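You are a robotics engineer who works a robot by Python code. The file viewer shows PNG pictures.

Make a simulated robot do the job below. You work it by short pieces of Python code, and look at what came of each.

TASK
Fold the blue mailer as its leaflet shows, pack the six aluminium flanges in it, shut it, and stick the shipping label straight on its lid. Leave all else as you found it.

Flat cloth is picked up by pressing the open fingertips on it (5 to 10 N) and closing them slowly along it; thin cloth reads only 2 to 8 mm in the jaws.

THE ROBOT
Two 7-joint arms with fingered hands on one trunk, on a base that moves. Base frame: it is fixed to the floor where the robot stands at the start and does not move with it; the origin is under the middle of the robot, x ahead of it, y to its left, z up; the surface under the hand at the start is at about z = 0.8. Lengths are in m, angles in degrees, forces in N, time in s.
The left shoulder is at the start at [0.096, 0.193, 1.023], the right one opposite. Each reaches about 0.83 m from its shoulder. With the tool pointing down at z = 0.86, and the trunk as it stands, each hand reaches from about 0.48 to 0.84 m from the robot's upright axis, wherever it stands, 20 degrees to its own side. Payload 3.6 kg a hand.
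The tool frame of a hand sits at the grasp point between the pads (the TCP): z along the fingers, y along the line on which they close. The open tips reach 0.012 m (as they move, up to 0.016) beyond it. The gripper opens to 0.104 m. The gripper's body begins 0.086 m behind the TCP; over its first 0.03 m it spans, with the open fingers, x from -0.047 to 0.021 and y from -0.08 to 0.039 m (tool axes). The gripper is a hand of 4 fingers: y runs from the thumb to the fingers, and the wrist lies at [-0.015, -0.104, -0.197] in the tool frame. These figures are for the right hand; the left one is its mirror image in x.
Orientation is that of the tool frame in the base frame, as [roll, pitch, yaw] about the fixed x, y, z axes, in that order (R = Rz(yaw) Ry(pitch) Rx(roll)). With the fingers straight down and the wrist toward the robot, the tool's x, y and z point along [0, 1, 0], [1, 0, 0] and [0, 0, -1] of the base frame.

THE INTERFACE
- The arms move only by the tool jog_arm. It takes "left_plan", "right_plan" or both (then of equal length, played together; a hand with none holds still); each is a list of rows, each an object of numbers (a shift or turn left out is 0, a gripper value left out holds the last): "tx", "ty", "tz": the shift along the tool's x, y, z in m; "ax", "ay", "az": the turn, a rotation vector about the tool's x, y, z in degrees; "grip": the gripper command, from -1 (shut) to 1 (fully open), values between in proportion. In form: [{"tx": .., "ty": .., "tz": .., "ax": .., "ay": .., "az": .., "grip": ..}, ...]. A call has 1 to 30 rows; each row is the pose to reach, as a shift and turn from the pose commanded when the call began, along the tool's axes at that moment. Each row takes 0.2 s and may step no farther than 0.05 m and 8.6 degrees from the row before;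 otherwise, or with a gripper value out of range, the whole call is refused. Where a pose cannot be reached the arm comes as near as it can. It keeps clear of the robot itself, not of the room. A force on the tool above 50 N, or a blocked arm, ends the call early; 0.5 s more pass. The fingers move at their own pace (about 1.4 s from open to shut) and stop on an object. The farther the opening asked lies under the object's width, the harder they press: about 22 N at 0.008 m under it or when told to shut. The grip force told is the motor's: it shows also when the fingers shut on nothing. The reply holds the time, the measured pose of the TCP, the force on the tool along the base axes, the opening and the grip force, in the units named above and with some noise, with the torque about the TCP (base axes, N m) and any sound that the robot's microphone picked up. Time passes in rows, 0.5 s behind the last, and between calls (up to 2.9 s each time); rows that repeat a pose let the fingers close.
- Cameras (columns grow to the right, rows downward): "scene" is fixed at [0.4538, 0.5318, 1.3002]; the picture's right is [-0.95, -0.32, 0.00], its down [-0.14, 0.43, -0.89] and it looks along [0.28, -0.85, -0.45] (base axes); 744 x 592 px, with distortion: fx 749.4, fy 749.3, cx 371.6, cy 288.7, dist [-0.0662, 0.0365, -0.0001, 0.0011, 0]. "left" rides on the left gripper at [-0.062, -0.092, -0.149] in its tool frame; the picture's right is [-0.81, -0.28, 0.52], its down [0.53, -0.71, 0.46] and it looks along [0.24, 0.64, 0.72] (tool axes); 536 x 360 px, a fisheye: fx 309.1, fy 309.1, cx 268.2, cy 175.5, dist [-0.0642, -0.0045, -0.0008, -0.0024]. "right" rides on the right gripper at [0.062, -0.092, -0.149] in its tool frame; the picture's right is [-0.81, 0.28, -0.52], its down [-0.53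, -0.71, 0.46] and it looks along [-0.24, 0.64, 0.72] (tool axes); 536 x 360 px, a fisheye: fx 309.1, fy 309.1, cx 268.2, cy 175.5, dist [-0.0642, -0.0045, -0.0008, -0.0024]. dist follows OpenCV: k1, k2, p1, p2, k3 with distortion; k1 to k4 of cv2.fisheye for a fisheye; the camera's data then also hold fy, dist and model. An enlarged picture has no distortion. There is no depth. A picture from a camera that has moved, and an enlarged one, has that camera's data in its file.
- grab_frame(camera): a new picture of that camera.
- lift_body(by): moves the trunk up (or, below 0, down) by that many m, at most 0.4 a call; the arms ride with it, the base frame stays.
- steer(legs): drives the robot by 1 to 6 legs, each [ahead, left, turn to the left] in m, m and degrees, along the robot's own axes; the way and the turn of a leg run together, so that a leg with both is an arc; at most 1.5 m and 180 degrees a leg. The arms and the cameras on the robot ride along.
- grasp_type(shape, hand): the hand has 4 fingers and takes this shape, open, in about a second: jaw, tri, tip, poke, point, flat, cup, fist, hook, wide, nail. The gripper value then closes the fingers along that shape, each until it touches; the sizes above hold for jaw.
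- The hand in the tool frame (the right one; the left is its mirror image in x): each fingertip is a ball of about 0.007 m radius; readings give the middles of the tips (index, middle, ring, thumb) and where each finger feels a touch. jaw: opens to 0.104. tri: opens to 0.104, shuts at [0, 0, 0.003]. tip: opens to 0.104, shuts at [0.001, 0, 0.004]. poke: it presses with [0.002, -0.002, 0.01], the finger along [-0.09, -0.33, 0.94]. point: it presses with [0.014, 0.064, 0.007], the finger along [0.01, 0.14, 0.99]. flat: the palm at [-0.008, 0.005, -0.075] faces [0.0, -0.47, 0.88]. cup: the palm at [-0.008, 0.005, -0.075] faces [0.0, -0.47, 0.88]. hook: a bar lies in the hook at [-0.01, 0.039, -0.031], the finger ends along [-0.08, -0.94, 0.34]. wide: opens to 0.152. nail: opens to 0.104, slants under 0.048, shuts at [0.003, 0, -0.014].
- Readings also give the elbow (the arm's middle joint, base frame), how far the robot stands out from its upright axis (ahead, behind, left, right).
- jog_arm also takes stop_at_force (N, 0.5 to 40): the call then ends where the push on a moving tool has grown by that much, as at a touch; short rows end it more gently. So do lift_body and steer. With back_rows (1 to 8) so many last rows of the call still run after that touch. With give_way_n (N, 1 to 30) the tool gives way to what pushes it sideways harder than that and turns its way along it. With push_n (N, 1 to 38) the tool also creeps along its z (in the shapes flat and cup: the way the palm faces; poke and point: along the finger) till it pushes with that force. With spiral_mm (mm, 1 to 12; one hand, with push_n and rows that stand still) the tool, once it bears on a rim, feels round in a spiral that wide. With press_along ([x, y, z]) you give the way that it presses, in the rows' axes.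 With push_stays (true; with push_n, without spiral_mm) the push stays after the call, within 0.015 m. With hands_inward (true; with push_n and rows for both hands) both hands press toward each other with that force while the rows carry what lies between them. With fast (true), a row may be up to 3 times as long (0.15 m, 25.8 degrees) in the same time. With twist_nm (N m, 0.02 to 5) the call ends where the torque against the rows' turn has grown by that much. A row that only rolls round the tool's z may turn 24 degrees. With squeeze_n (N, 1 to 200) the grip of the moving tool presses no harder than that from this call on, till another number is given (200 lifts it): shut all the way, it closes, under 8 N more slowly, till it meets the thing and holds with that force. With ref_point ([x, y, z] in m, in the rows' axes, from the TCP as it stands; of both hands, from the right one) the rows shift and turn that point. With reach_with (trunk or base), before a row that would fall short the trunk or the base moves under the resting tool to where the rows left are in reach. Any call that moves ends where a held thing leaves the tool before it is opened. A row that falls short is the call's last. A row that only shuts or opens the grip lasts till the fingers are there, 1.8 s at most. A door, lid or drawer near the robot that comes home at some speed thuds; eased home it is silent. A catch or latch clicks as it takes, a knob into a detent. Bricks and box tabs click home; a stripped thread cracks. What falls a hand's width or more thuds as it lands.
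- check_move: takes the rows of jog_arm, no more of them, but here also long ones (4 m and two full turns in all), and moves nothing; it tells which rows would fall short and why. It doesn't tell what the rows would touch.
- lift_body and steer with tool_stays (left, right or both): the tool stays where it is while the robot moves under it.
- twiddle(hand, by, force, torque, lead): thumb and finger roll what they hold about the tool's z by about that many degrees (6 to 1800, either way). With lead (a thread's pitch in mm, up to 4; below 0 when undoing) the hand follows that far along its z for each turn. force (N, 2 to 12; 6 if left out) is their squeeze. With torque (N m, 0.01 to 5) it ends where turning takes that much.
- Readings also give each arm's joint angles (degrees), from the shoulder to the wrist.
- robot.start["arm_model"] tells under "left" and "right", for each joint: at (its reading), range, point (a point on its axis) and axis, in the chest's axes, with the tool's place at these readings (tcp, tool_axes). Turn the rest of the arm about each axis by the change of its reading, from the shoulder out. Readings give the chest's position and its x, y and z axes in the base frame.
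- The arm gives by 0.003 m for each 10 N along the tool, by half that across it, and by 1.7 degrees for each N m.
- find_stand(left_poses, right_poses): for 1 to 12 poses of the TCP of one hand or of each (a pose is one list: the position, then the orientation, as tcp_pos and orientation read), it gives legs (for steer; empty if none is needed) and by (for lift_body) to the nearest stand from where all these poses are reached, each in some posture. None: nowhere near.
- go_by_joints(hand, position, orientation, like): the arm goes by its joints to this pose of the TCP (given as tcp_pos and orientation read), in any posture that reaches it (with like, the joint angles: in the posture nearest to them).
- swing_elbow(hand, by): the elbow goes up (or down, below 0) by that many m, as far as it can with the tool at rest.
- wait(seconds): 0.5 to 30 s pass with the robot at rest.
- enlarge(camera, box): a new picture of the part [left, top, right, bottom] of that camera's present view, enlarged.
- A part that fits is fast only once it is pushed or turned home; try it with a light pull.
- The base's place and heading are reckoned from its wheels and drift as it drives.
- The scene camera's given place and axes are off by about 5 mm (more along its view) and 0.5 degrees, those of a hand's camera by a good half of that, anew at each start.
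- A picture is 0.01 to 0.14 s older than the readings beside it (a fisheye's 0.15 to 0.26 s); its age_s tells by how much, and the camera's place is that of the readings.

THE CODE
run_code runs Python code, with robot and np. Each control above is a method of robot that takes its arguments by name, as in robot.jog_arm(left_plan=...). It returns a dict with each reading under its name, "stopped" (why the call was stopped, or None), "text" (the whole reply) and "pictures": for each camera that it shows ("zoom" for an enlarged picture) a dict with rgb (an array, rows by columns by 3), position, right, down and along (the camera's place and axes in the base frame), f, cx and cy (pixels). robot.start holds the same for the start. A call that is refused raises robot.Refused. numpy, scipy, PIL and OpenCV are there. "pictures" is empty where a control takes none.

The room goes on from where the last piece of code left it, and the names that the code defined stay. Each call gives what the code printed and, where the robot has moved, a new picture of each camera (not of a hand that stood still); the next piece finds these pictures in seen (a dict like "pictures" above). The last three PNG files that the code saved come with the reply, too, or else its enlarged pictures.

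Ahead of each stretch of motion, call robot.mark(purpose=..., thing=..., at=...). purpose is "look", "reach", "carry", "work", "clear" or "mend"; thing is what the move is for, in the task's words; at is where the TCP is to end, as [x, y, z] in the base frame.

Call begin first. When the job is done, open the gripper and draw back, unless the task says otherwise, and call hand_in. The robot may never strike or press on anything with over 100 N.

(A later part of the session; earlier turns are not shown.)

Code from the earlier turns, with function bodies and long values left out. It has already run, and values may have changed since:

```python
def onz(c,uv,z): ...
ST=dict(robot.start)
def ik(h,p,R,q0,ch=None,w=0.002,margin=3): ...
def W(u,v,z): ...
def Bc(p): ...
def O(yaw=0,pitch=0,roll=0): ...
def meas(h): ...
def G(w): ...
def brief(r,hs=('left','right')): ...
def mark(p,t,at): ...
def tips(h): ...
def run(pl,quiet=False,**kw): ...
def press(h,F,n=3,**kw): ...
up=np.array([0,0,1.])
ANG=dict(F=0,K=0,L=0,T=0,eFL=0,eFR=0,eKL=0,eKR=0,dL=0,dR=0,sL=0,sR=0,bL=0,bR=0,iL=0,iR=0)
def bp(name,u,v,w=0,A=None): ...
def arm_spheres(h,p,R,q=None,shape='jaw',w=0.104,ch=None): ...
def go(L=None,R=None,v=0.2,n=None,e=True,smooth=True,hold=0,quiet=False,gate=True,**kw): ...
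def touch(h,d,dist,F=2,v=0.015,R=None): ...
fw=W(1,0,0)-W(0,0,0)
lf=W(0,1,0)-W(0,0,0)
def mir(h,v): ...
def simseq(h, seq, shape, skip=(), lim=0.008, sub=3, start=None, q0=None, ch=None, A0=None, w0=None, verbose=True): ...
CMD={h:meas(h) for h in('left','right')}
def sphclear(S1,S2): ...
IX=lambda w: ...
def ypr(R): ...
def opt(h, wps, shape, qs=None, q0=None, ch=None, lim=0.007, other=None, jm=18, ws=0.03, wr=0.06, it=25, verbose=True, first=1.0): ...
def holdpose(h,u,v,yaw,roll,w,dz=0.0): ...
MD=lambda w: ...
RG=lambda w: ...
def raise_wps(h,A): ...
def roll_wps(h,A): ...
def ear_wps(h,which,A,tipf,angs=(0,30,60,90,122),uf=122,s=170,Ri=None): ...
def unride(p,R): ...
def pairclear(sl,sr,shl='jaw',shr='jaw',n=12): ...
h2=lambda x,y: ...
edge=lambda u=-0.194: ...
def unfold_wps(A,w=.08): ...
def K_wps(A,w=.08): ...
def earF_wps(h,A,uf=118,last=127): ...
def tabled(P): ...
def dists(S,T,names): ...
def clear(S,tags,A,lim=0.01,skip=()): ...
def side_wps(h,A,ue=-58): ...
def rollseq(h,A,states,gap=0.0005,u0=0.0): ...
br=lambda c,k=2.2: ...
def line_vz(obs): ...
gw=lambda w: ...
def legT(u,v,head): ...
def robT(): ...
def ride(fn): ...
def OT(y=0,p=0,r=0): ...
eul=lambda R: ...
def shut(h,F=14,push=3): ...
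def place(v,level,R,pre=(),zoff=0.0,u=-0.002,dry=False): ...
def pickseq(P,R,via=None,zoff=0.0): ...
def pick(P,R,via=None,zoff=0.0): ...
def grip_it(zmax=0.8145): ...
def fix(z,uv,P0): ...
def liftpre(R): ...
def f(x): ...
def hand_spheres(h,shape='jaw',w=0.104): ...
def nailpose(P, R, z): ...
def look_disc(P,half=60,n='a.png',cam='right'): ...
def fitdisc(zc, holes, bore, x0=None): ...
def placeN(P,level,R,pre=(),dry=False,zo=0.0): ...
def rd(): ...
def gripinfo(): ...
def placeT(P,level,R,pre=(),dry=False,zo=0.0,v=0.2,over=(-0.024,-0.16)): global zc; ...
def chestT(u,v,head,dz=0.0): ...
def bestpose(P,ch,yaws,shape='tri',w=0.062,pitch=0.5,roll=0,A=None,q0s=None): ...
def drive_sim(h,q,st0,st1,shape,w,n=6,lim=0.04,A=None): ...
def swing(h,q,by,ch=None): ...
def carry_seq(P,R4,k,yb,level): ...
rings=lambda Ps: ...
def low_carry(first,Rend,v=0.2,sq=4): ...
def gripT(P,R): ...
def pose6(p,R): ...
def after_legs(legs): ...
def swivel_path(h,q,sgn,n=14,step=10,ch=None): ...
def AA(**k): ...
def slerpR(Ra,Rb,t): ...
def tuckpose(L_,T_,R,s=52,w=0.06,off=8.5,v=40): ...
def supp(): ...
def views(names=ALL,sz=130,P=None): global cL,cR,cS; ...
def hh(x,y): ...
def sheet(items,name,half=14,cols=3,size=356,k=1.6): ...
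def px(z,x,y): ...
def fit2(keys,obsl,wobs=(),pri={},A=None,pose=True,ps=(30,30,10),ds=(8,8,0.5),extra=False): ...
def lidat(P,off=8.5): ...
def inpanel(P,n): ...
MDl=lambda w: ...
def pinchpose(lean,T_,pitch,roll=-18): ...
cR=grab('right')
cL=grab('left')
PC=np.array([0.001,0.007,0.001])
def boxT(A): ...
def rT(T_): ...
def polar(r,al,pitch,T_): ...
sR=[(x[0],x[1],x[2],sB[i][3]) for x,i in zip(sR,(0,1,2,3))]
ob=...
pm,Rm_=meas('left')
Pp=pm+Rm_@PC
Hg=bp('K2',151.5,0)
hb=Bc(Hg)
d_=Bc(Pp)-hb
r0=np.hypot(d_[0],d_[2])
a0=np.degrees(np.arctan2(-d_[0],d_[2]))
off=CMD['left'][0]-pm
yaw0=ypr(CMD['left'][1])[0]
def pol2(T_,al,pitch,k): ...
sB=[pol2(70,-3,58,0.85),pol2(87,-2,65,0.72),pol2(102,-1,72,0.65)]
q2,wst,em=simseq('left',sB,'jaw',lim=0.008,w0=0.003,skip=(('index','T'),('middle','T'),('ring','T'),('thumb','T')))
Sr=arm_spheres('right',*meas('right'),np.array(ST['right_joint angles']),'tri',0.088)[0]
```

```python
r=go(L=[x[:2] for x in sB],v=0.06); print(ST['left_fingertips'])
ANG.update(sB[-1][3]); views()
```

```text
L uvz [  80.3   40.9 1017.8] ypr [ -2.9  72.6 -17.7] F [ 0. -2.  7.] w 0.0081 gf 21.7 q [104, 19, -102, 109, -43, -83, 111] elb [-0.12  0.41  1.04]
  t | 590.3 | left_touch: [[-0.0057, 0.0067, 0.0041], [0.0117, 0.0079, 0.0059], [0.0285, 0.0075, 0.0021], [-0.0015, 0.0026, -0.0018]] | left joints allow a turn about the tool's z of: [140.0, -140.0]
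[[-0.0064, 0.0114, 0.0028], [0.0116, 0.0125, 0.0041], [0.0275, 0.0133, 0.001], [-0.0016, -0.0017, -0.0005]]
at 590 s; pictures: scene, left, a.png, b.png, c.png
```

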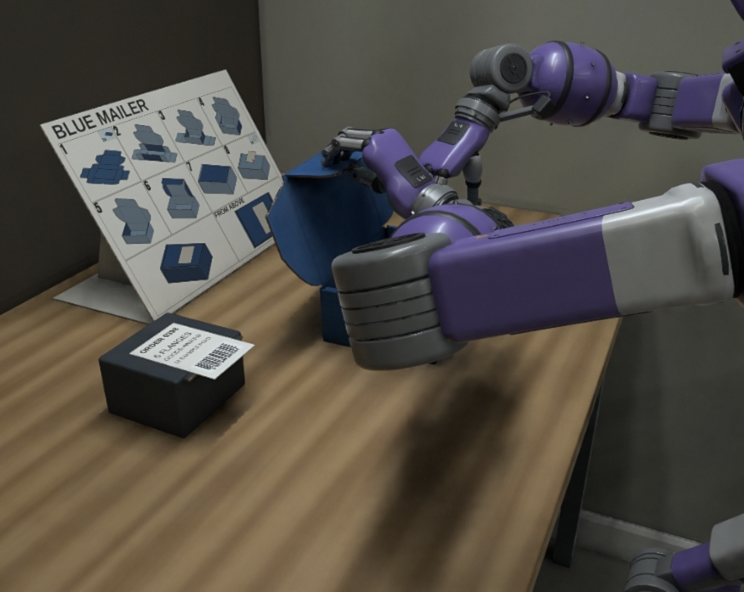

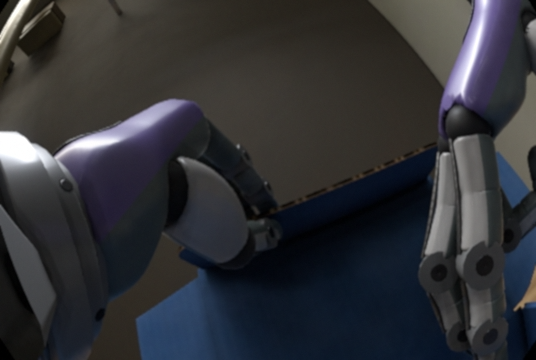

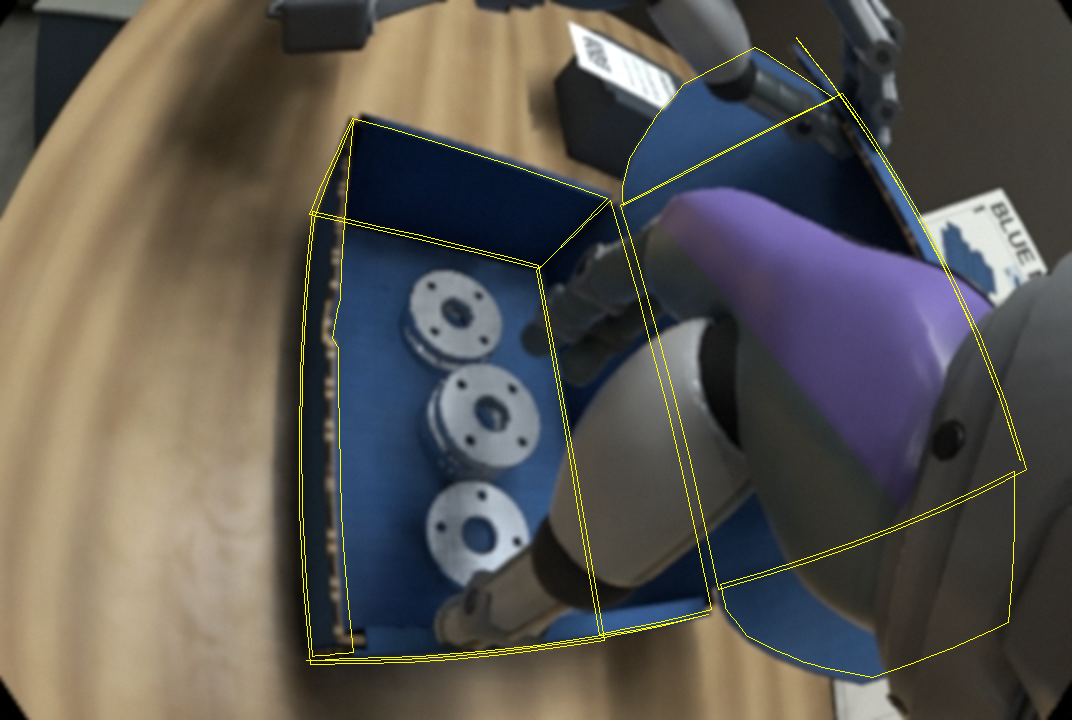

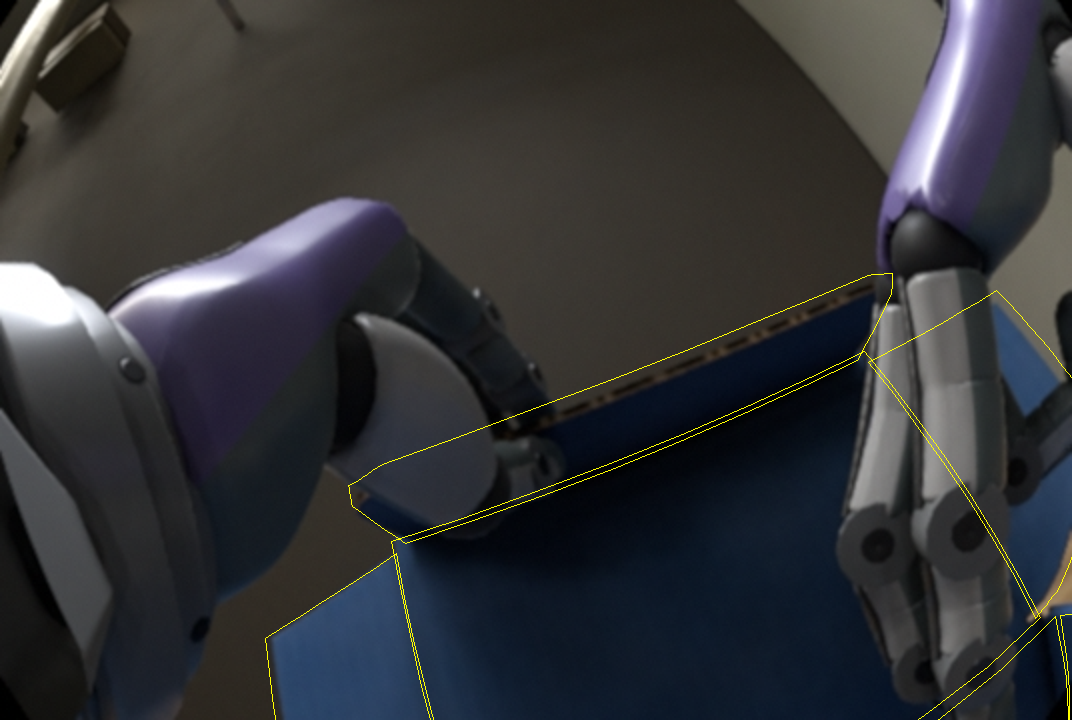

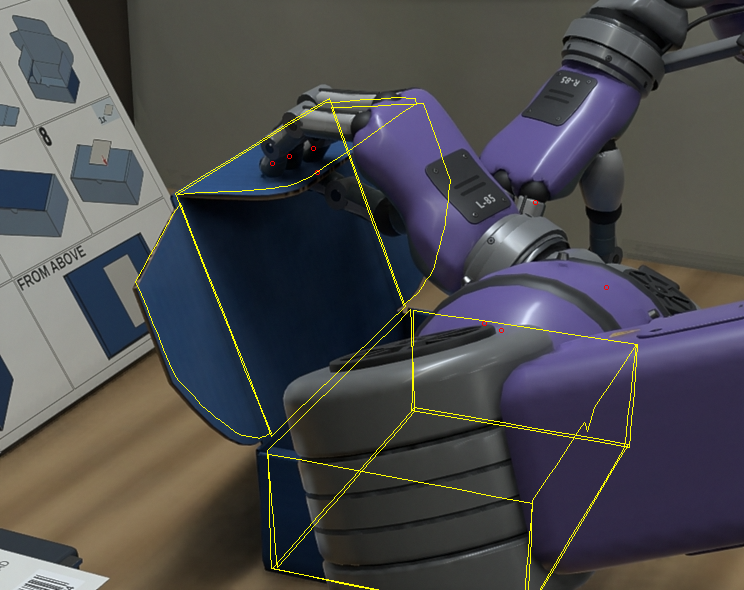

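```python
ANG.update(T=105,L=-21,dL=0,dR=35.5)
def LEANA(lean,**k): return AA(L=lean+90-ANG['K'],**k)
AR=LEANA(-12,T=69); AF=LEANA(8,T=69)
for yaw,roll,u,v in((90,0,-0.046,-0.008),(84,0,-0.046,-0.03),(86,-8,-0.042,-0.03),(82,-6,-0.044,-0.03)):
    pH,RH=holdpose('right',u,v,yaw,roll,0.104); q=ik('right',pH,RH,np.array(ST['right_joint angles'],float))[0]
    S,t=arm_spheres('right',pH,RH,q,'tri',0.104); print(yaw,roll,ypr(RH).round(1),q.round(0),clear(S,t,AF,0.03,skip=('floor','table')),[Bc(pH+RH@x).round(3)[:2].tolist() for x in([.009,.059,.004],[-.009,.059,.004],[0,-.06,.003])])
print([Bc(onz(cR,hh(*uv),z)).round(3) for uv,z in(((456,312),0.820),((490,412),0.828),((478,534),0.812))])
```

```text
90 0 [90.   0.9  0. ] [ 78.  51. -55. 102.  95. -71. -55.] {'index/F': 10, 'thumb/F': 18, 'palm/F': 18, 'wrist/T': 26, 'drum/T': 1, 'drum/dR': 13} [[-0.055, 0.051], [-0.037, 0.051], [-0.046, -0.068]]
84 0 [84.   0.9  0. ] [ 76.  55. -54. 104.  95. -68. -52.] {'index/F': 14, 'thumb/F': 13, 'palm/F': 20, 'drum/T': 18, 'thumb/eFR': 18, 'drum/dR': 16, 'thumb/sR': 21, 'thumb/bR': 19, 'thumb/iR': 14} [[-0.049, 0.03], [-0.031, 0.028], [-0.052, -0.09]]
86 -8 [86.   0.8 -8. ] [ 74.  58. -54. 108.  91. -62. -55.] {'index/F': 8, 'middle/F': 29, 'thumb/F': 9, 'palm/F': 12, 'thumb/eFR': 18, 'thumb/sR': 21, 'thumb/bR': 19, 'thumb/iR': 14} [[-0.046, 0.03], [-0.028, 0.028], [-0.046, -0.09]]
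82 -6 [82.   0.7 -6. ] [ 74.  58. -54. 109.  90. -61. -49.] {'index/F': 11, 'thumb/F': 6, 'palm/F': 15, 'thumb/eFR': 18, 'thumb/sR': 22, 'thumb/bR': 20, 'thumb/iR': 15} [[-0.044, 0.03], [-0.027, 0.027], [-0.052, -0.089]]
[array([0.002, 0.055, 0.82 ]), array([ 0.011, -0.004,  0.828]), array([ 0.005, -0.06 ,  0.812])]
at 590 s; pictures: none, as the robot has not moved
```

```python
pH,RH=holdpose('right',-0.047,-0.03,86,0,0.104)
def flappose(h,lean,phi,ul,s,R,w,tip,off=8.0,**k):
    pn='dL' if h=='left' else 'dR'; sg=1 if h=='left' else -1; A=LEANA(lean,**{pn:phi},**k)
    return (bp(pn,151.5+ul,sg*(106+s),-off,A)-R@mir(h,tip),R,w,A)
pl0,Rl0=CMD['left']; WL=0.075
RF0=O(-5,-5,-62)
f0=flappose('left',-12,0,72,50,RF0,WL,MD(WL),off=22,T=69)
sL=[(pl0+up*0.016-fw*0.012,Rl0,0.06,LEANA(-16,T=78)),(pl0+up*0.025-fw*0.055+lf*0.03,slerpR(Rl0,RF0,0.15),0.07,AR),(W(0.055,0.19,0.99),slerpR(Rl0,RF0,0.65),WL,AR),(f0[0]+lf*0.04,RF0,WL,AR),f0]
qL,wst,em=simseq('left',sL,'jaw',lim=0.012,w0=0.003)
sF=[flappose('left',l_,p_,72,50,O(y_,-5,-62),WL,MD(WL),T=69) for l_,p_,y_ in((-12,0,-5),(-1,18,0),(2,38,8),(-2,60,15),(-7,80,20),(-10,98,22))]
simseq('left',sF,'jaw',lim=0.012,w0=WL,start=f0[:2],q0=qL,A0=AR)
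pr0,Rr0=CMD['right']
sR=[(pr0+up*0.001,Rr0,0.09,AR),(W(-0.045,-0.035,0.905),RH,.104,AR),(pH+up*0.04,RH,.104,AR),(pH+up*0.008,RH,.104,AR)]
qr,wst,em=simseq('right',sR,'tri',lim=0.015,w0=.088,skip=('floor','table'),A0=AR); print(pairclear(sL,sR,'jaw','tri'))
```

```text
left ikerr 0.0000 [135, 47, -125, 105, 42, 0, 129] {'index/T': (-3, 0.3), 'middle/T': (-3, 0.3), 'ring/T': (-3, 0.3), 'index/dL': (8, 3.2)}
left ikerr 0.0000 [111, 40, -95, 133, 13, -68, 159] {'index/dL': (-7, 5.0), 'middle/dL': (-3, 1.7), 'ring/dL': (0, 1.3)}
right ikerr 0.0000 [77, 55, -53, 103, 96, -70, -53] {'thumb/bR': (14, 2.7), 'thumb/iR': (13, 2.7), 'index/F': (13, 4.0), 'thumb/F': (15, 4.0)}
[60, 56, 66, 84, 106, 128, 144, 151, 158, 169, 182, 162]
at 590 s; pictures: none, as the robot has not moved
```

```python
def wpf(lean,phi,ul,s,off=8.0,w=0.09,**k):
    A=LEANA(lean,dL=phi,T=69); return dict(P=bp('dL',151.5+ul,106+s,-off,A),tip=MD(w),w=w,A=A,cone=0.15,skip=[('index','dL'),('ring','dL')],**k)
wp=[wpf(-12,0,80,50,R0=O(-10,-10,-40),wR=0.03),wpf(2,38,80,50,R0=O(-5,-5,-40),wR=0.03),wpf(-10,98,80,50,R0=O(0,-5,-40),wR=0.03)]
s_,Q_=opt('left',wp,'jaw',q0=np.array([92,25,-50,98,68,-90,46.]),lim=0.01,first=0.3)
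for RF0,RF1 in((O(-8,-10,-45),O(5,-5,-45)),(O(-5,-12,-35),O(5,-5,-38))):
  for by in(0,-0.08):
    WL=0.09; f0=flappose('left',-12,0,80,50,RF0,WL,MD(WL),off=22,T=69)
    sL=[(pl0+up*0.016-fw*0.012,Rl0,0.06,LEANA(-16,T=78)),(pl0+up*0.025-fw*0.055+lf*0.03,slerpR(Rl0,RF0,0.15),0.07,AR),(W(0.05,0.19,1.0),slerpR(Rl0,RF0,0.7),WL,AR),(f0[0]+lf*0.035+up*0.015,RF0,WL,AR),f0]
    q0=np.array(ST['left_joint angles'],float); q0=swing('left',q0,by) if by else q0; print('--',ypr(RF0).round(),by,q0.round())
    qL,wst,em=simseq('left',sL,'jaw',lim=0.012,w0=0.003,q0=q0)
    sF=[flappose('left',l_,p_,80,50,slerpR(RF0,RF1,t),WL,MD(WL),T=69) for l_,p_,t in ((-12,0,0),(-1,18,.2),(2,38,.4),(-2,60,.6),(-7,80,.8),(-10,98,1))]
    simseq('left',sF,'jaw',lim=0.012,w0=WL,start=f0[:2],q0=qL,A0=AR)
```

```text
0 [ 55. 157. 978.] [ -8. -12. -40.] [84, 31, -36, 104, 64, -81, 62] err 0.1 pen 0.4
1 [  2. 150. 980.] [ -7. -10. -39.] [79, 34, -36, 119, 61, -83, 71] err 0.0 pen 0.1
2 [ -6. 107. 987.] [ -6.  -8. -41.] [81, 28, -39, 120, 55, -84, 77] err 0.0 pen 0.0
cost 0.5
-- [ -8. -10. -45.] 0 [ 104.   19. -102.  109.  -43.  -83.  111.]
left ikerr 0.0000 [122, 47, -93, 102, 90, -38, 68] {'index/T': (-3, 0.3), 'middle/T': (-3, 0.3), 'ring/T': (-3, 0.3), 'index/dL': (3, 3.4), 'middle/dL': (11, 4.7)}
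left ikerr 0.0000 [119, 43, -90, 127, 45, -57, 123] {'index/dL': (-8, 3.3), 'middle/dL': (-2, 1.3), 'ring/dL': (1, 1.0)}
-- [ -8. -10. -45.] -0.08 [ 86.  20. -82. 109. -52. -68.  97.]
left ikerr 0.0000 [100, 44, -64, 102, 79, -55, 66] {'index/T': (-3, 0.3), 'middle/T': (-3, 0.3), 'ring/T': (-3, 0.3), 'index/dL': (3, 3.4), 'middle/dL': (11, 4.7)}
left ikerr 0.0000 [97, 40, -66, 127, 44, -69, 109] {'index/dL': (-8, 3.3), 'middle/dL': (-2, 1.3), 'ring/dL': (1, 1.0)}
-- [ -5. -12. -35.] 0 [ 104.   19. -102.  109.  -43.  -83.  111.]
left ikerr 0.0000 [120, 43, -86, 101, 82, -54, 74] {'index/T': (-3, 0.3), 'middle/T': (-3, 0.3), 'ring/T': (-3, 0.3), 'index/dL': (2, 3.4), 'middle/dL': (11, 4.7)}
left ikerr 0.0000 [118, 39, -86, 125, 51, -65, 116] {'index/dL': (-8, 3.0), 'middle/dL': (-2, 1.3), 'ring/dL': (0, 1.0)}
-- [ -5. -12. -35.] -0.08 [ 86.  20. -82. 109. -52. -68.  97.]
left ikerr 0.0000 [100, 38, -59, 101, 71, -70, 69] {'index/T': (-3, 0.3), 'middle/T': (-3, 0.3), 'ring/T': (-3, 0.3), 'index/dL': (2, 3.4), 'middle/dL': (11, 4.7)}
left ikerr 0.0000 [97, 35, -62, 125, 46, -79, 103] {'index/dL': (-8, 3.0), 'middle/dL': (-2, 1.3), 'ring/dL': (0, 1.0)}
at 590 s; pictures: none, as the robot has not moved
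```

```python
RF0,RF1=O(-5,-12,-35),O(3,-6,-38); WL=0.09
f0=flappose('left',-12,0,80,43,RF0,WL,IX(WL),off=24,T=69)
sL=[(pl0+up*0.018-fw*0.012,Rl0,0.06,LEANA(-16,T=78)),(pl0+up*0.027-fw*0.055+lf*0.03,slerpR(Rl0,RF0,0.15),0.075,AR),(W(0.045,0.19,1.01),slerpR(Rl0,RF0,0.7),WL,AR),(f0[0]+lf*0.05+up*0.02,RF0,WL,AR),f0]
qL,wst,em=simseq('left',sL,'jaw',lim=0.012,w0=0.035,A0=LEANA(-20,T=90)); assert all(v[0]>=6 for k,v in wst.items() if not k.endswith('/T'))
mark('reach','blue mailer',f0[0])
run({'left_plan':[{'grip':G(0.035)}]})
r=go(L=[(x[0],x[1],G(x[2])) for x in sL],R=[(x[0],x[1],G(x[2])) for x in sR],v=0.18)
ANG.update(AR); views()
```

```text
left ikerr 0.0000 [118, 43, -85, 101, 81, -54, 72] {'index/T': (1, 0.3), 'middle/T': (2, 0.3), 'ring/T': (3, 0.3)}
L uvz [  80.9   39.  1019.8] ypr [ -3.4  73.2 -17.2] F [ 0.7  0.7 -0.4] w 0.0353 gf 0.1 q [104, 19, -102, 109, -44, -83, 110] elb [-0.12  0.41  1.04]
  t | 592.8 | left_mean force: [-0.07, 0.22, 1.82] | right_mean force: [0.14, -0.06, 0.1] | left joints allow a turn about the tool's z of: [140.0, -140.0]
L uvz [ 71.1 158.9 963.7] ypr [ -5.1 -12.  -35.1] F [ 0.1 -0.7 -0.3] w 0.0926 gf 0.0 q [118, 43, -85, 101, 81, -54, 72] elb [-0.16  0.53  1.12]
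R uvz [-46.8 -28.9 821.1] ypr [86.1  0.9  0. ] F [-0.2  0.4  0.1] w 0.101 gf 0.1 q [77, 55, -53, 104, 97, -70, -53] elb [-0.28 -0.29  1.01]
  t | 596.6 | left joints allow a turn about the tool's z of: [120.0, -120.0] | right joints allow a turn about the tool's z of: [180.0, -150.0]
at 597 s; pictures: scene, right, left, a.png, b.png, c.png
```

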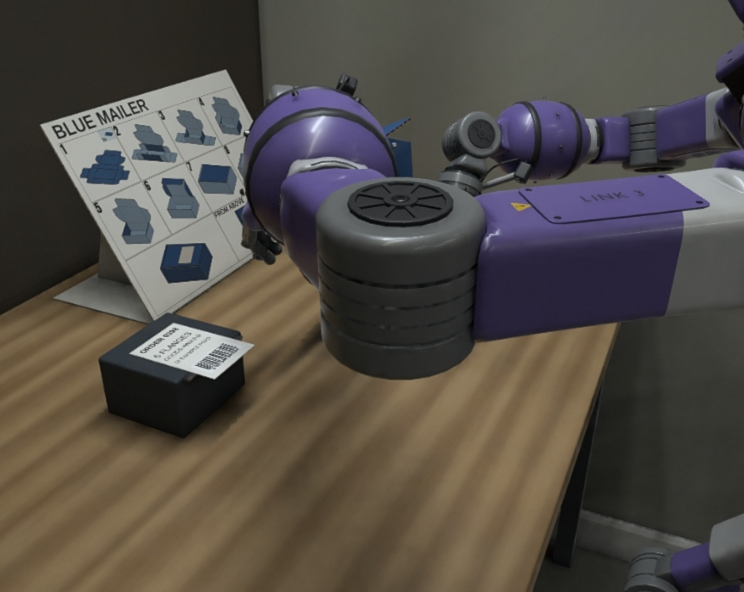

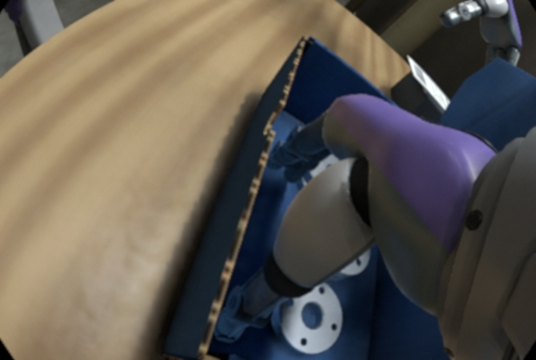

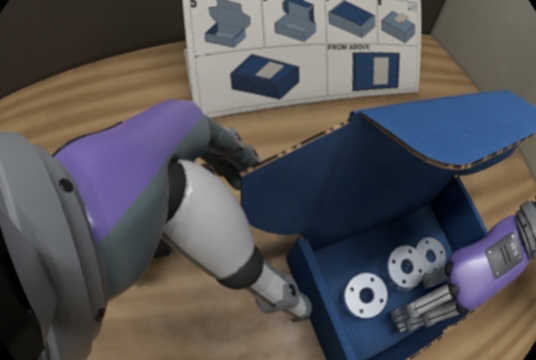

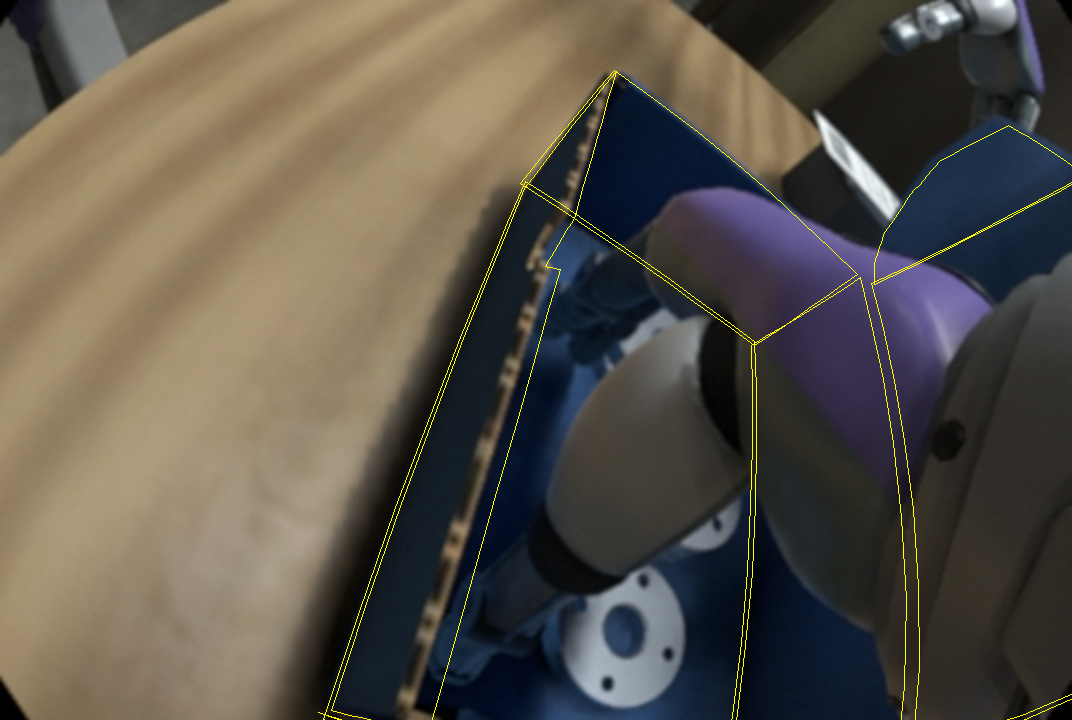

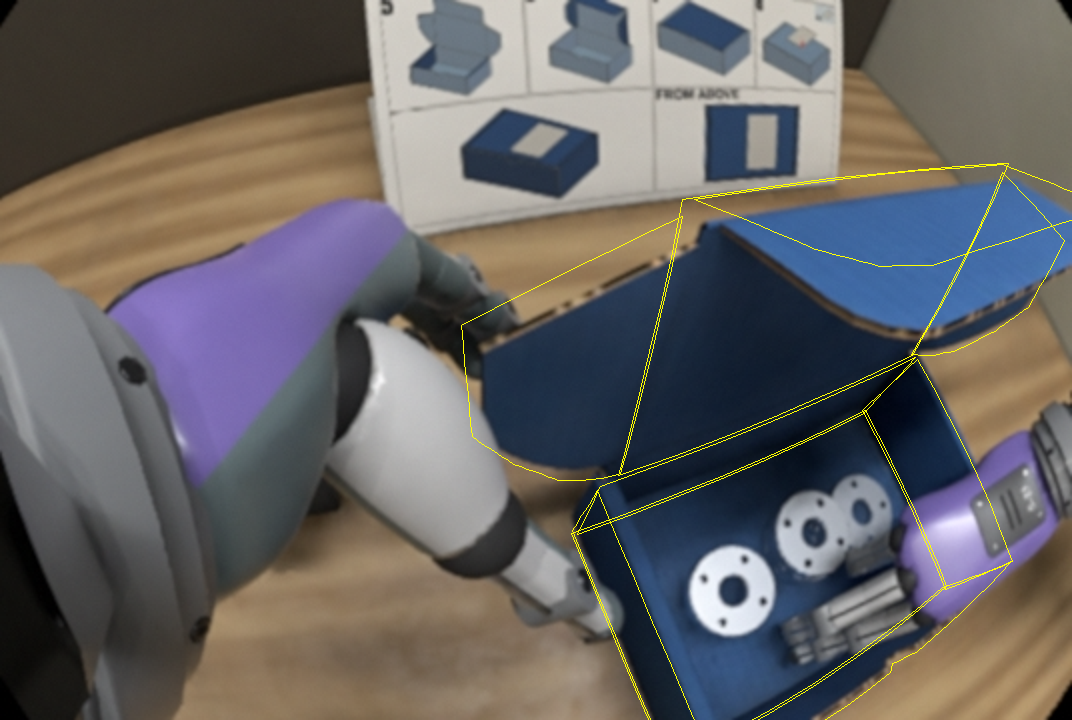

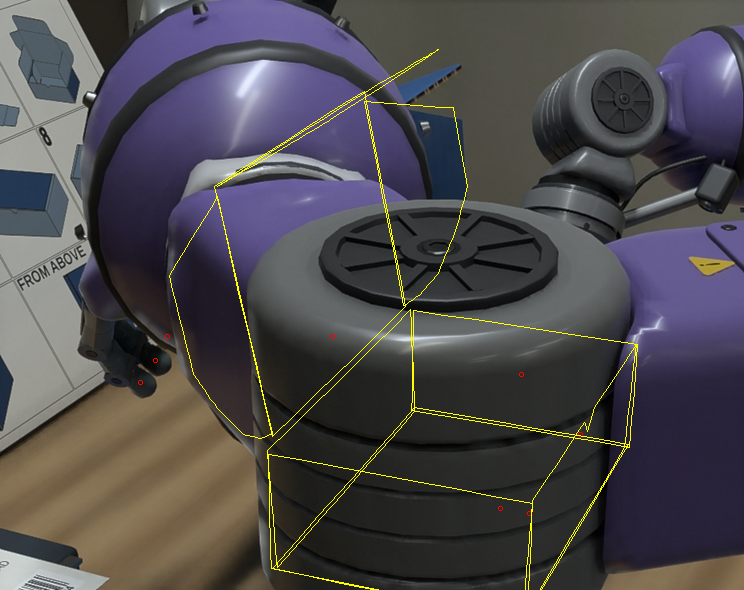

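```python
mark('work','blue mailer',pH)
touch('right',-up,0.014,F=2,v=0.02); r=press('right',16,n=4,push_stays=True)
ANG.update(L=-3,T=76)
Z=sheet([('left',bp('L',298,107)),('left',bp('L',298,-107)),('left',bp('dL',270,172)),('left',bp('T',348,102)),('left',bp('K2',151.5,115)),('left',bp('K2',151.5,-115)),('right',bp('F',-151,115)),('right',bp('dL',270,172)),('right',bp('F',-140,0))],'a.png',half=24)
```

```text
R uvz [-45.5 -29.2 813.7] ypr [86.  1.  0.] F [ 0.1 -0.8  0.2] w 0.101 gf 0.0 q [76, 55, -53, 103, 96, -69, -54] elb [-0.29 -0.29  1.  ]
  t | 598.0 | right_touch: [-, [-0.0121, 0.0622, 0.013], -, -] | right joints allow a turn about the tool's z of: [180.0, -150.0] | stopped in row 4 (right hand): the force on the tool changed by as much as was asked; the commanded pose now lies on the row's line, as far along as the tool got
R uvz [-45.8 -28.7 812.9] ypr [86.1  1.7 -0.6] F [-1.3 -2.  14.4] w 0.0999 gf 0.0 q [76, 55, -53, 103, 96, -69, -55] elb [-0.29 -0.29  1.  ]
  t | 599.0 | left_mean force: [-0.19, -0.3, 0.06] | right_mean force: [-1.08, -1.06, 10.11] | right_still pressing with: 16 | right_touch: [-, [-0.0085, 0.0613, 0.0105], -, [0.0, -0.0606, 0.0068]] | right joints allow a turn about the tool's z of: [130.0, -150.0]
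at 599 s; pictures: scene, right, a.png
```

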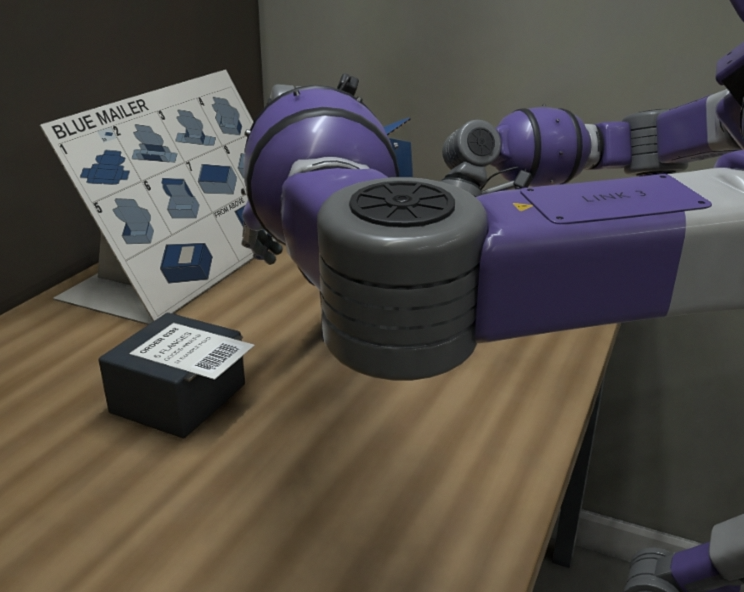

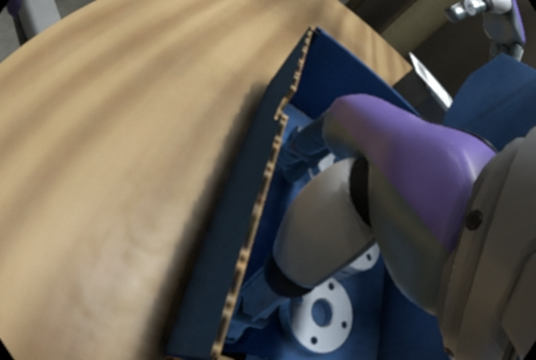

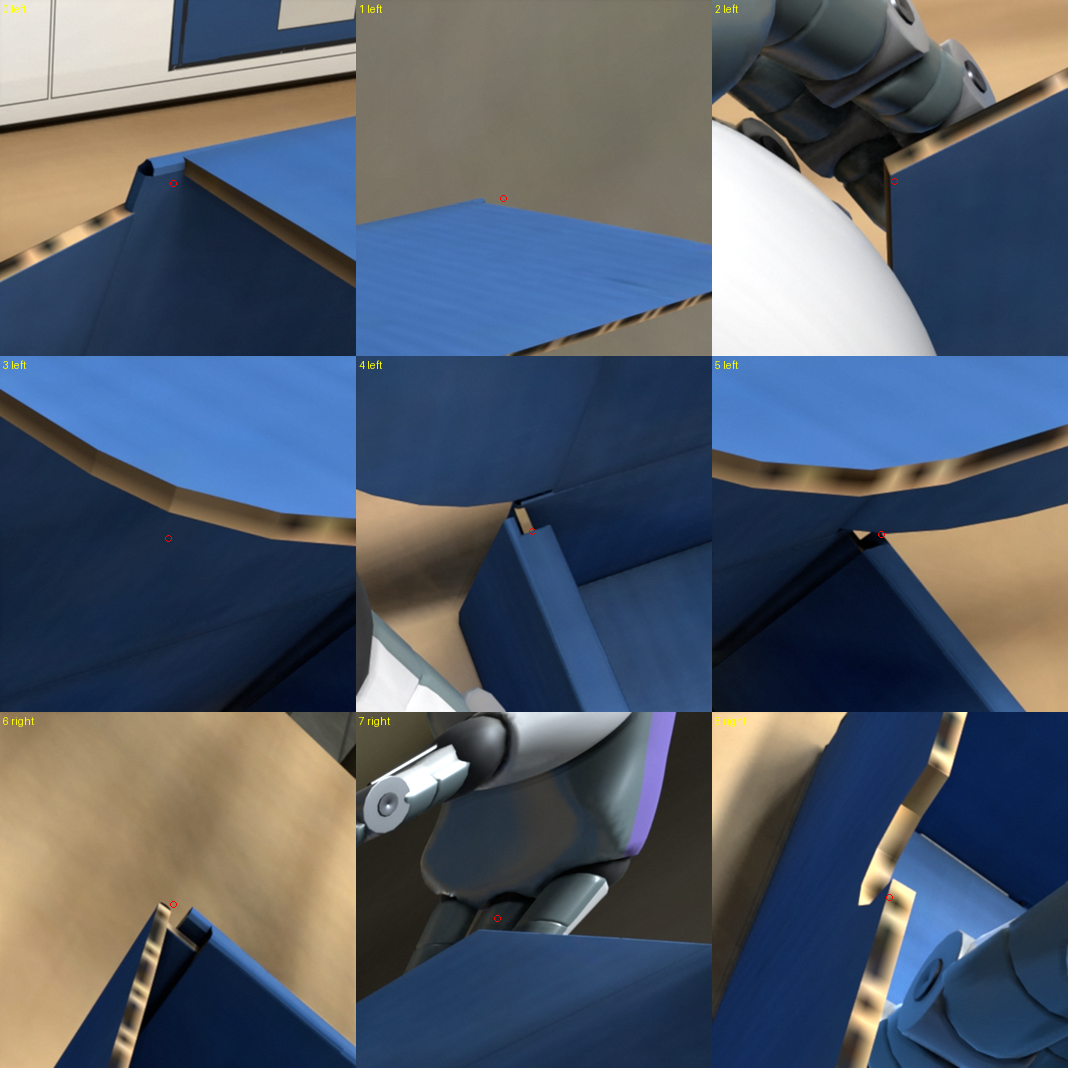

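```python
ob=[(Z[0],px(Z[0],146,168),'L',(298,107,0)),(Z[1],px(Z[1],484,203),'L',(298,-107,0)),(Z[2],px(Z[2],889,166),'dL',(270,172,0)),(Z[3],px(Z[3],175,499),'T',(356,100.5,0)),(Z[4],px(Z[4],517,504),'K2',(151.5,115,0)),(Z[5],px(Z[5],846,532),'K2',(151.5,-115,0)),(Z[6],px(Z[6],163,907),'F',(-151,115,0)),(Z[7],px(Z[7],483,931),'dL',(270,172,1))]
fit2(['L','T','dL','K','F','kz','ext'],ob,pri={'K':(86,1.5),'F':(87,1.5),'kz':(3,2),'ext':(2,2)},ps=(8,8,3),ds=(1,1,0.1))
l0=ANG['K']+ANG['L']-90; T0=ANG['T']; print('lean',l0,[inpanel(P,'dL') for P in tips('left')[:3]])
IXl=mir('left',np.array(ST['left_fingertips'][0])); print(IXl)
sF=[flappose('left',l0+dl,p_,78,s_,slerpR(RF0,RF1,t),WL,IXl,T=T0) for dl,p_,s_,t in ((0,0,45,0),(9,18,44,.2),(12,38,44,.4),(9,60,44,.6),(4,80,44,.8),(1,98,44,1))]
simseq('left',sF,'jaw',lim=0.012,w0=WL)
S,t=arm_spheres('right',*meas('right'),np.array(ST['right_joint angles']),'tri',0.1); print(clear(S,t,LEANA(l0+15,T=T0),0.03,skip=('floor','table')),clear(S,t,LEANA(l0+25,T=T0),0.03,skip=('floor','table')))
print([round(1000*sphclear(arm_spheres('left',x[0],x[1],None,'jaw',x[2])[0],S)) for x in sF])
```

```text
{'L': 0.5, 'T': 69.7, 'dL': 3.6, 'K': 83.7, 'F': 84.7, 'kz': -1.2, 'ext': 2.2} pose [ 0.6922 -0.3756] -3.84 moved [ 2.6  1.  -0.8] soff [-0.0081 -0.0061  0.0022] extra [0. 0.] res mm [0.9 0.8 1.1 1.6 0.7 2.2 1.7 1.5]
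lean -5.799836783429157 [array([231.3, 147.2, -25.5]), array([222.9, 160.8, -27.7]), array([216.6, 176.3, -30. ])]
[0.0049 0.0513 0.0047]
left ikerr 0.0000 [115, 43, -85, 124, 52, -61, 110] {'index/dL': (0, 1.0), 'middle/dL': (0, 1.0), 'ring/dL': (4, 1.0)}
{'index/F': 14, 'thumb/F': 17, 'palm/F': 20, 'drum/T': 16, 'thumb/eFR': 19, 'drum/dR': 15, 'thumb/sR': 22, 'thumb/bR': 18, 'thumb/iR': 15} {'index/F': 14, 'thumb/F': 17, 'palm/F': 20, 'wrist/T': 6, 'drum/T': -5, 'thumb/eFR': 19, 'wrist/dR': 23, 'drum/dR': 1, 'thumb/sR': 22, 'thumb/bR': 18, 'thumb/iR': 15}
[169, 164, 154, 142, 128, 114]
at 599 s; pictures: none, as the robot has not moved
```

```python
sF=[flappose('left',l0+dl,p_,78,s_,slerpR(RF0,RF1,t),WL,IXl,T=T0) for dl,p_,s_,t in ((0,2,45,0),(8,18,44,.2),(11,38,44,.4),(8,60,44,.6),(4,78,44,.8),(2,92,44,1))]
mark('work','blue mailer',sF[-1][0])
r=go(L=[x[:2] for x in sF],v=0.08); brief(r,['right'])
ANG.update(sF[-1][3]); views()
```

```text
L uvz [ -6.5 116.3 965.3] ypr [  3.9  -5.6 -38. ] F [4.  3.8 0.6] w 0.0922 gf 0.1 q [116, 44, -86, 125, 52, -61, 110] elb [-0.17  0.53  1.11]
  t | 601.1 | left_touch: [[-0.0043, 0.0475, 0.007], [0.0115, 0.0493, 0.0063], [0.0281, 0.0482, 0.0021], -] | right_still pressing with: 16 | right_touch: [-, [-0.0096, 0.0618, 0.0104], -, [0.0003, -0.0603, 0.007]] | left joints allow a turn about the tool's z of: [50.0, -100.0]
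R uvz [-46.8 -30.9 811.3] ypr [87.   1.8 -0.5] F [-2.7 -4.5 15.5] w 0.0969 gf 0.1 q [76, 55, -52, 103, 97, -69, -55] elb [-0.28 -0.29  1.  ]
  t | 601.1 | left_touch: [[-0.0043, 0.0475, 0.007], [0.0115, 0.0493, 0.0063], [0.0281, 0.0482, 0.0021], -] | right_still pressing with: 16 | right_touch: [-, [-0.0096, 0.0618, 0.0104], -, [0.0003, -0.0603, 0.007]] | left joints allow a turn about the tool's z of: [50.0, -100.0]
at 603 s; pictures: scene, right, left, a.png, b.png, c.png
```

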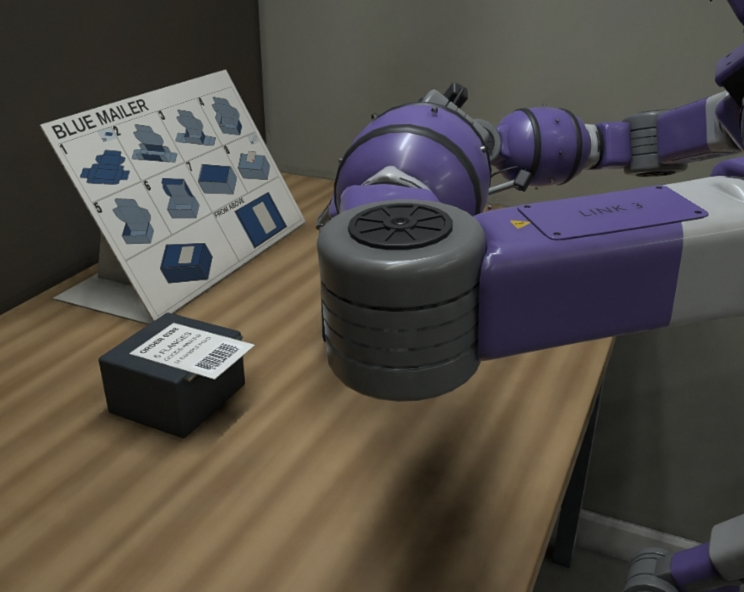

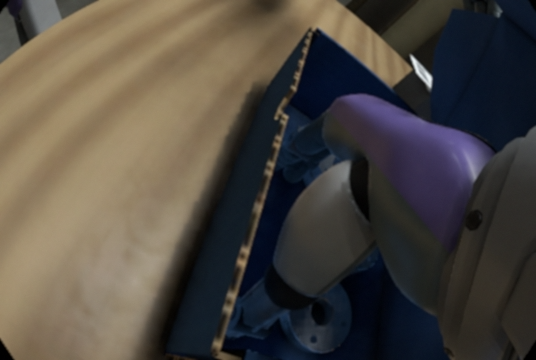

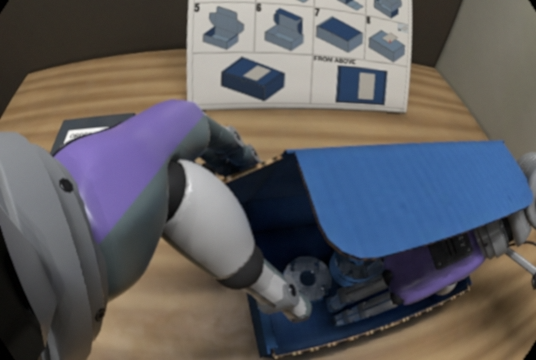

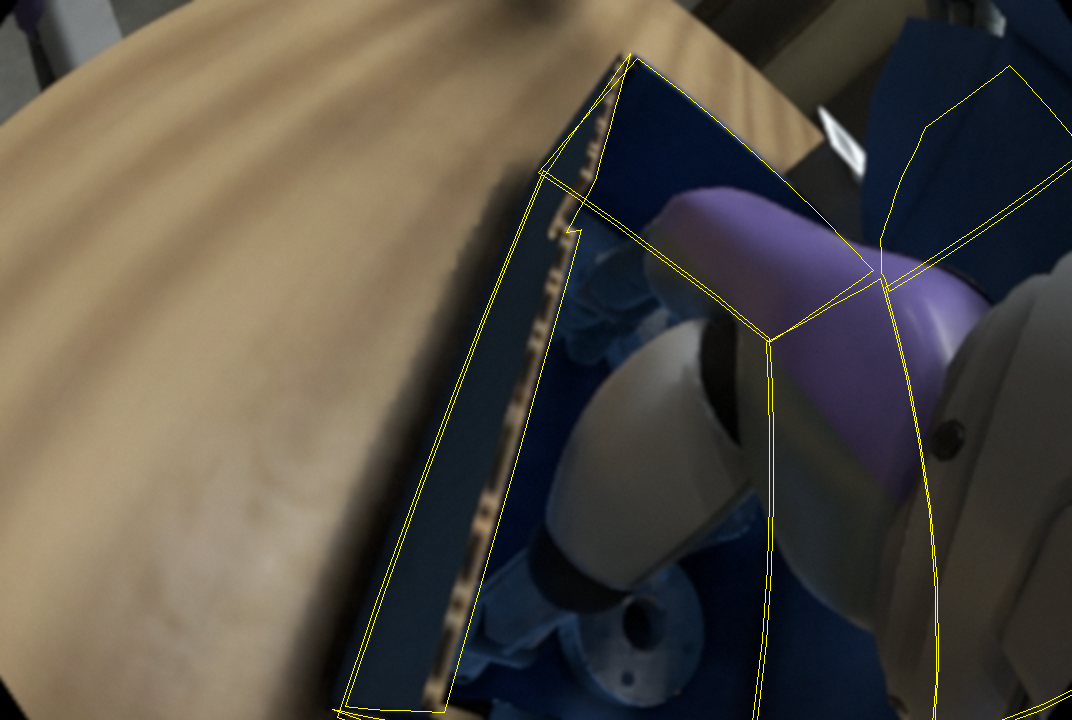

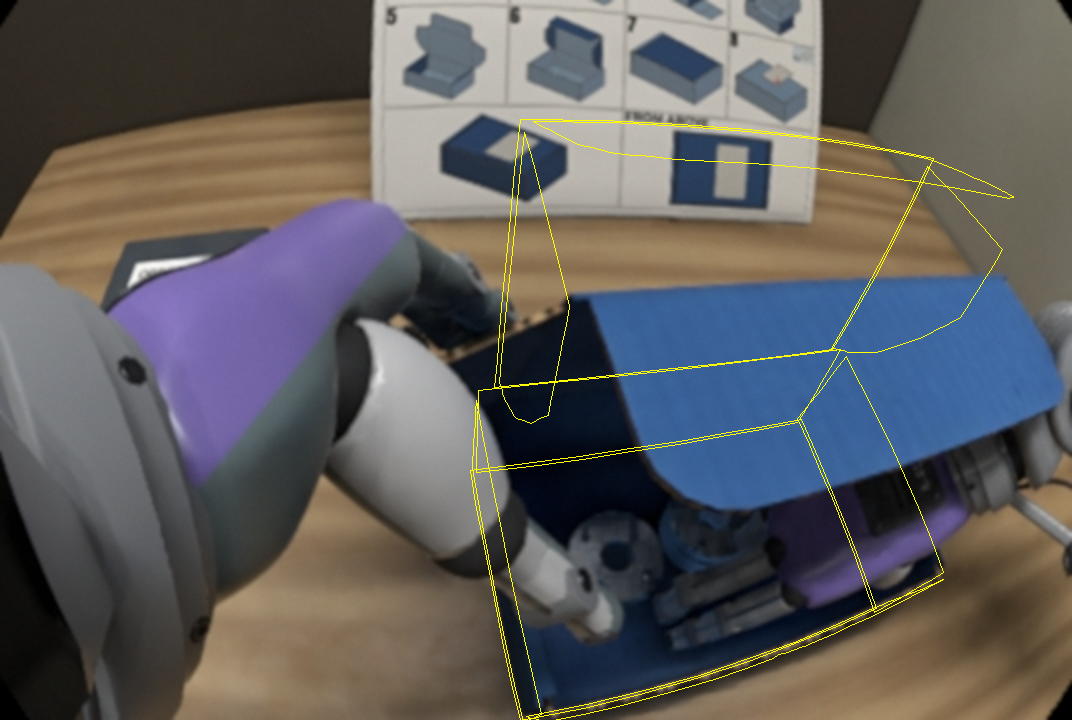

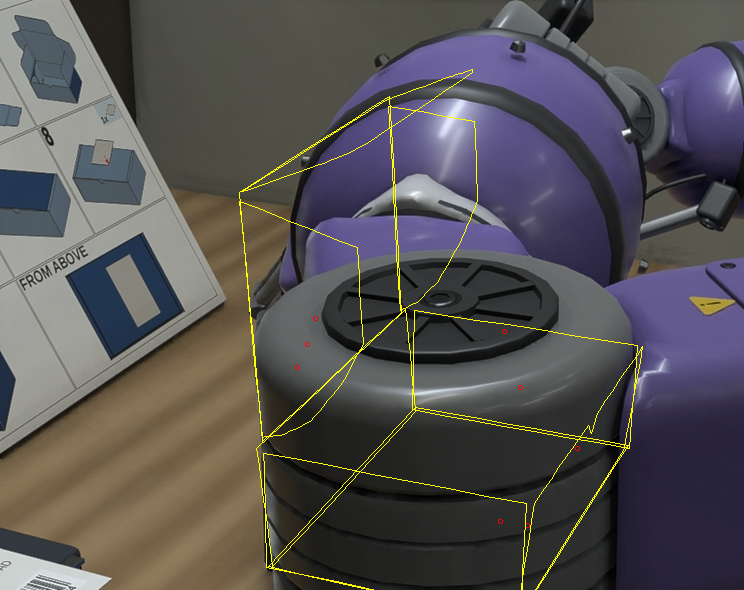

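```python
ob=[(cL,hh(570,300),'L',(298,107,0)),(cL,hh(1001,276),'L',(298,-107,0)),(cL,hh(690,502),'T',(356,100.5,0)),(cL,hh(1064,385),'T',(363,-96,0)),(cR,hh(908,18),'dL',(270,172,0)),(cR,hh(1003,36),'L',(292,106,0)),(cR,hh(622,55),'F',(-151,115,0)),(cL,hh(527,716),'F',(-151,115,0)),(cL,hh(942,566),'F',(-151,-115,0))]
ANG.update(L=28,dL=20)
fit2(['L','T','dL','K'],ob,pri={'K':(85,2)},ps=(3,3,1),ds=(1,1,0.1)); views()
print('lean',ANG['K']+ANG['L']-90,[inpanel(P,'dL') for P in tips('left')[:3]])
S,t=arm_spheres('right',*meas('right'),np.array(ST['right_joint angles']),'tri',0.1); print(clear(S,t,ANG,0.02,skip=('floor','table')))
```

```text
{'L': 24.0, 'T': 62.8, 'dL': 13.9, 'K': 90.4} pose [ 0.697  -0.3764] -1.9 moved [ 4.8 -0.7  1.9] soff [-0.0081 -0.0061  0.0022] extra [0. 0.] res mm [ 3.1  0.6  4.6  1.1  1.   1.9  2.5 12.1  0.9]
lean 24.45684177337091 [array([239.3, 109.7,  -8.8]), array([230.6, 124. ,  -7.4]), array([224.1, 138.7,  -7.9])]
{'index/F': 10, 'thumb/F': 10, 'palm/F': 17, 'wrist/T': 1, 'drum/T': -11, 'wrist/dR': 14, 'drum/dR': -2, 'thumb/bR': 19, 'thumb/iR': 17}
at 607 s; pictures: a.png, b.png, c.png
```

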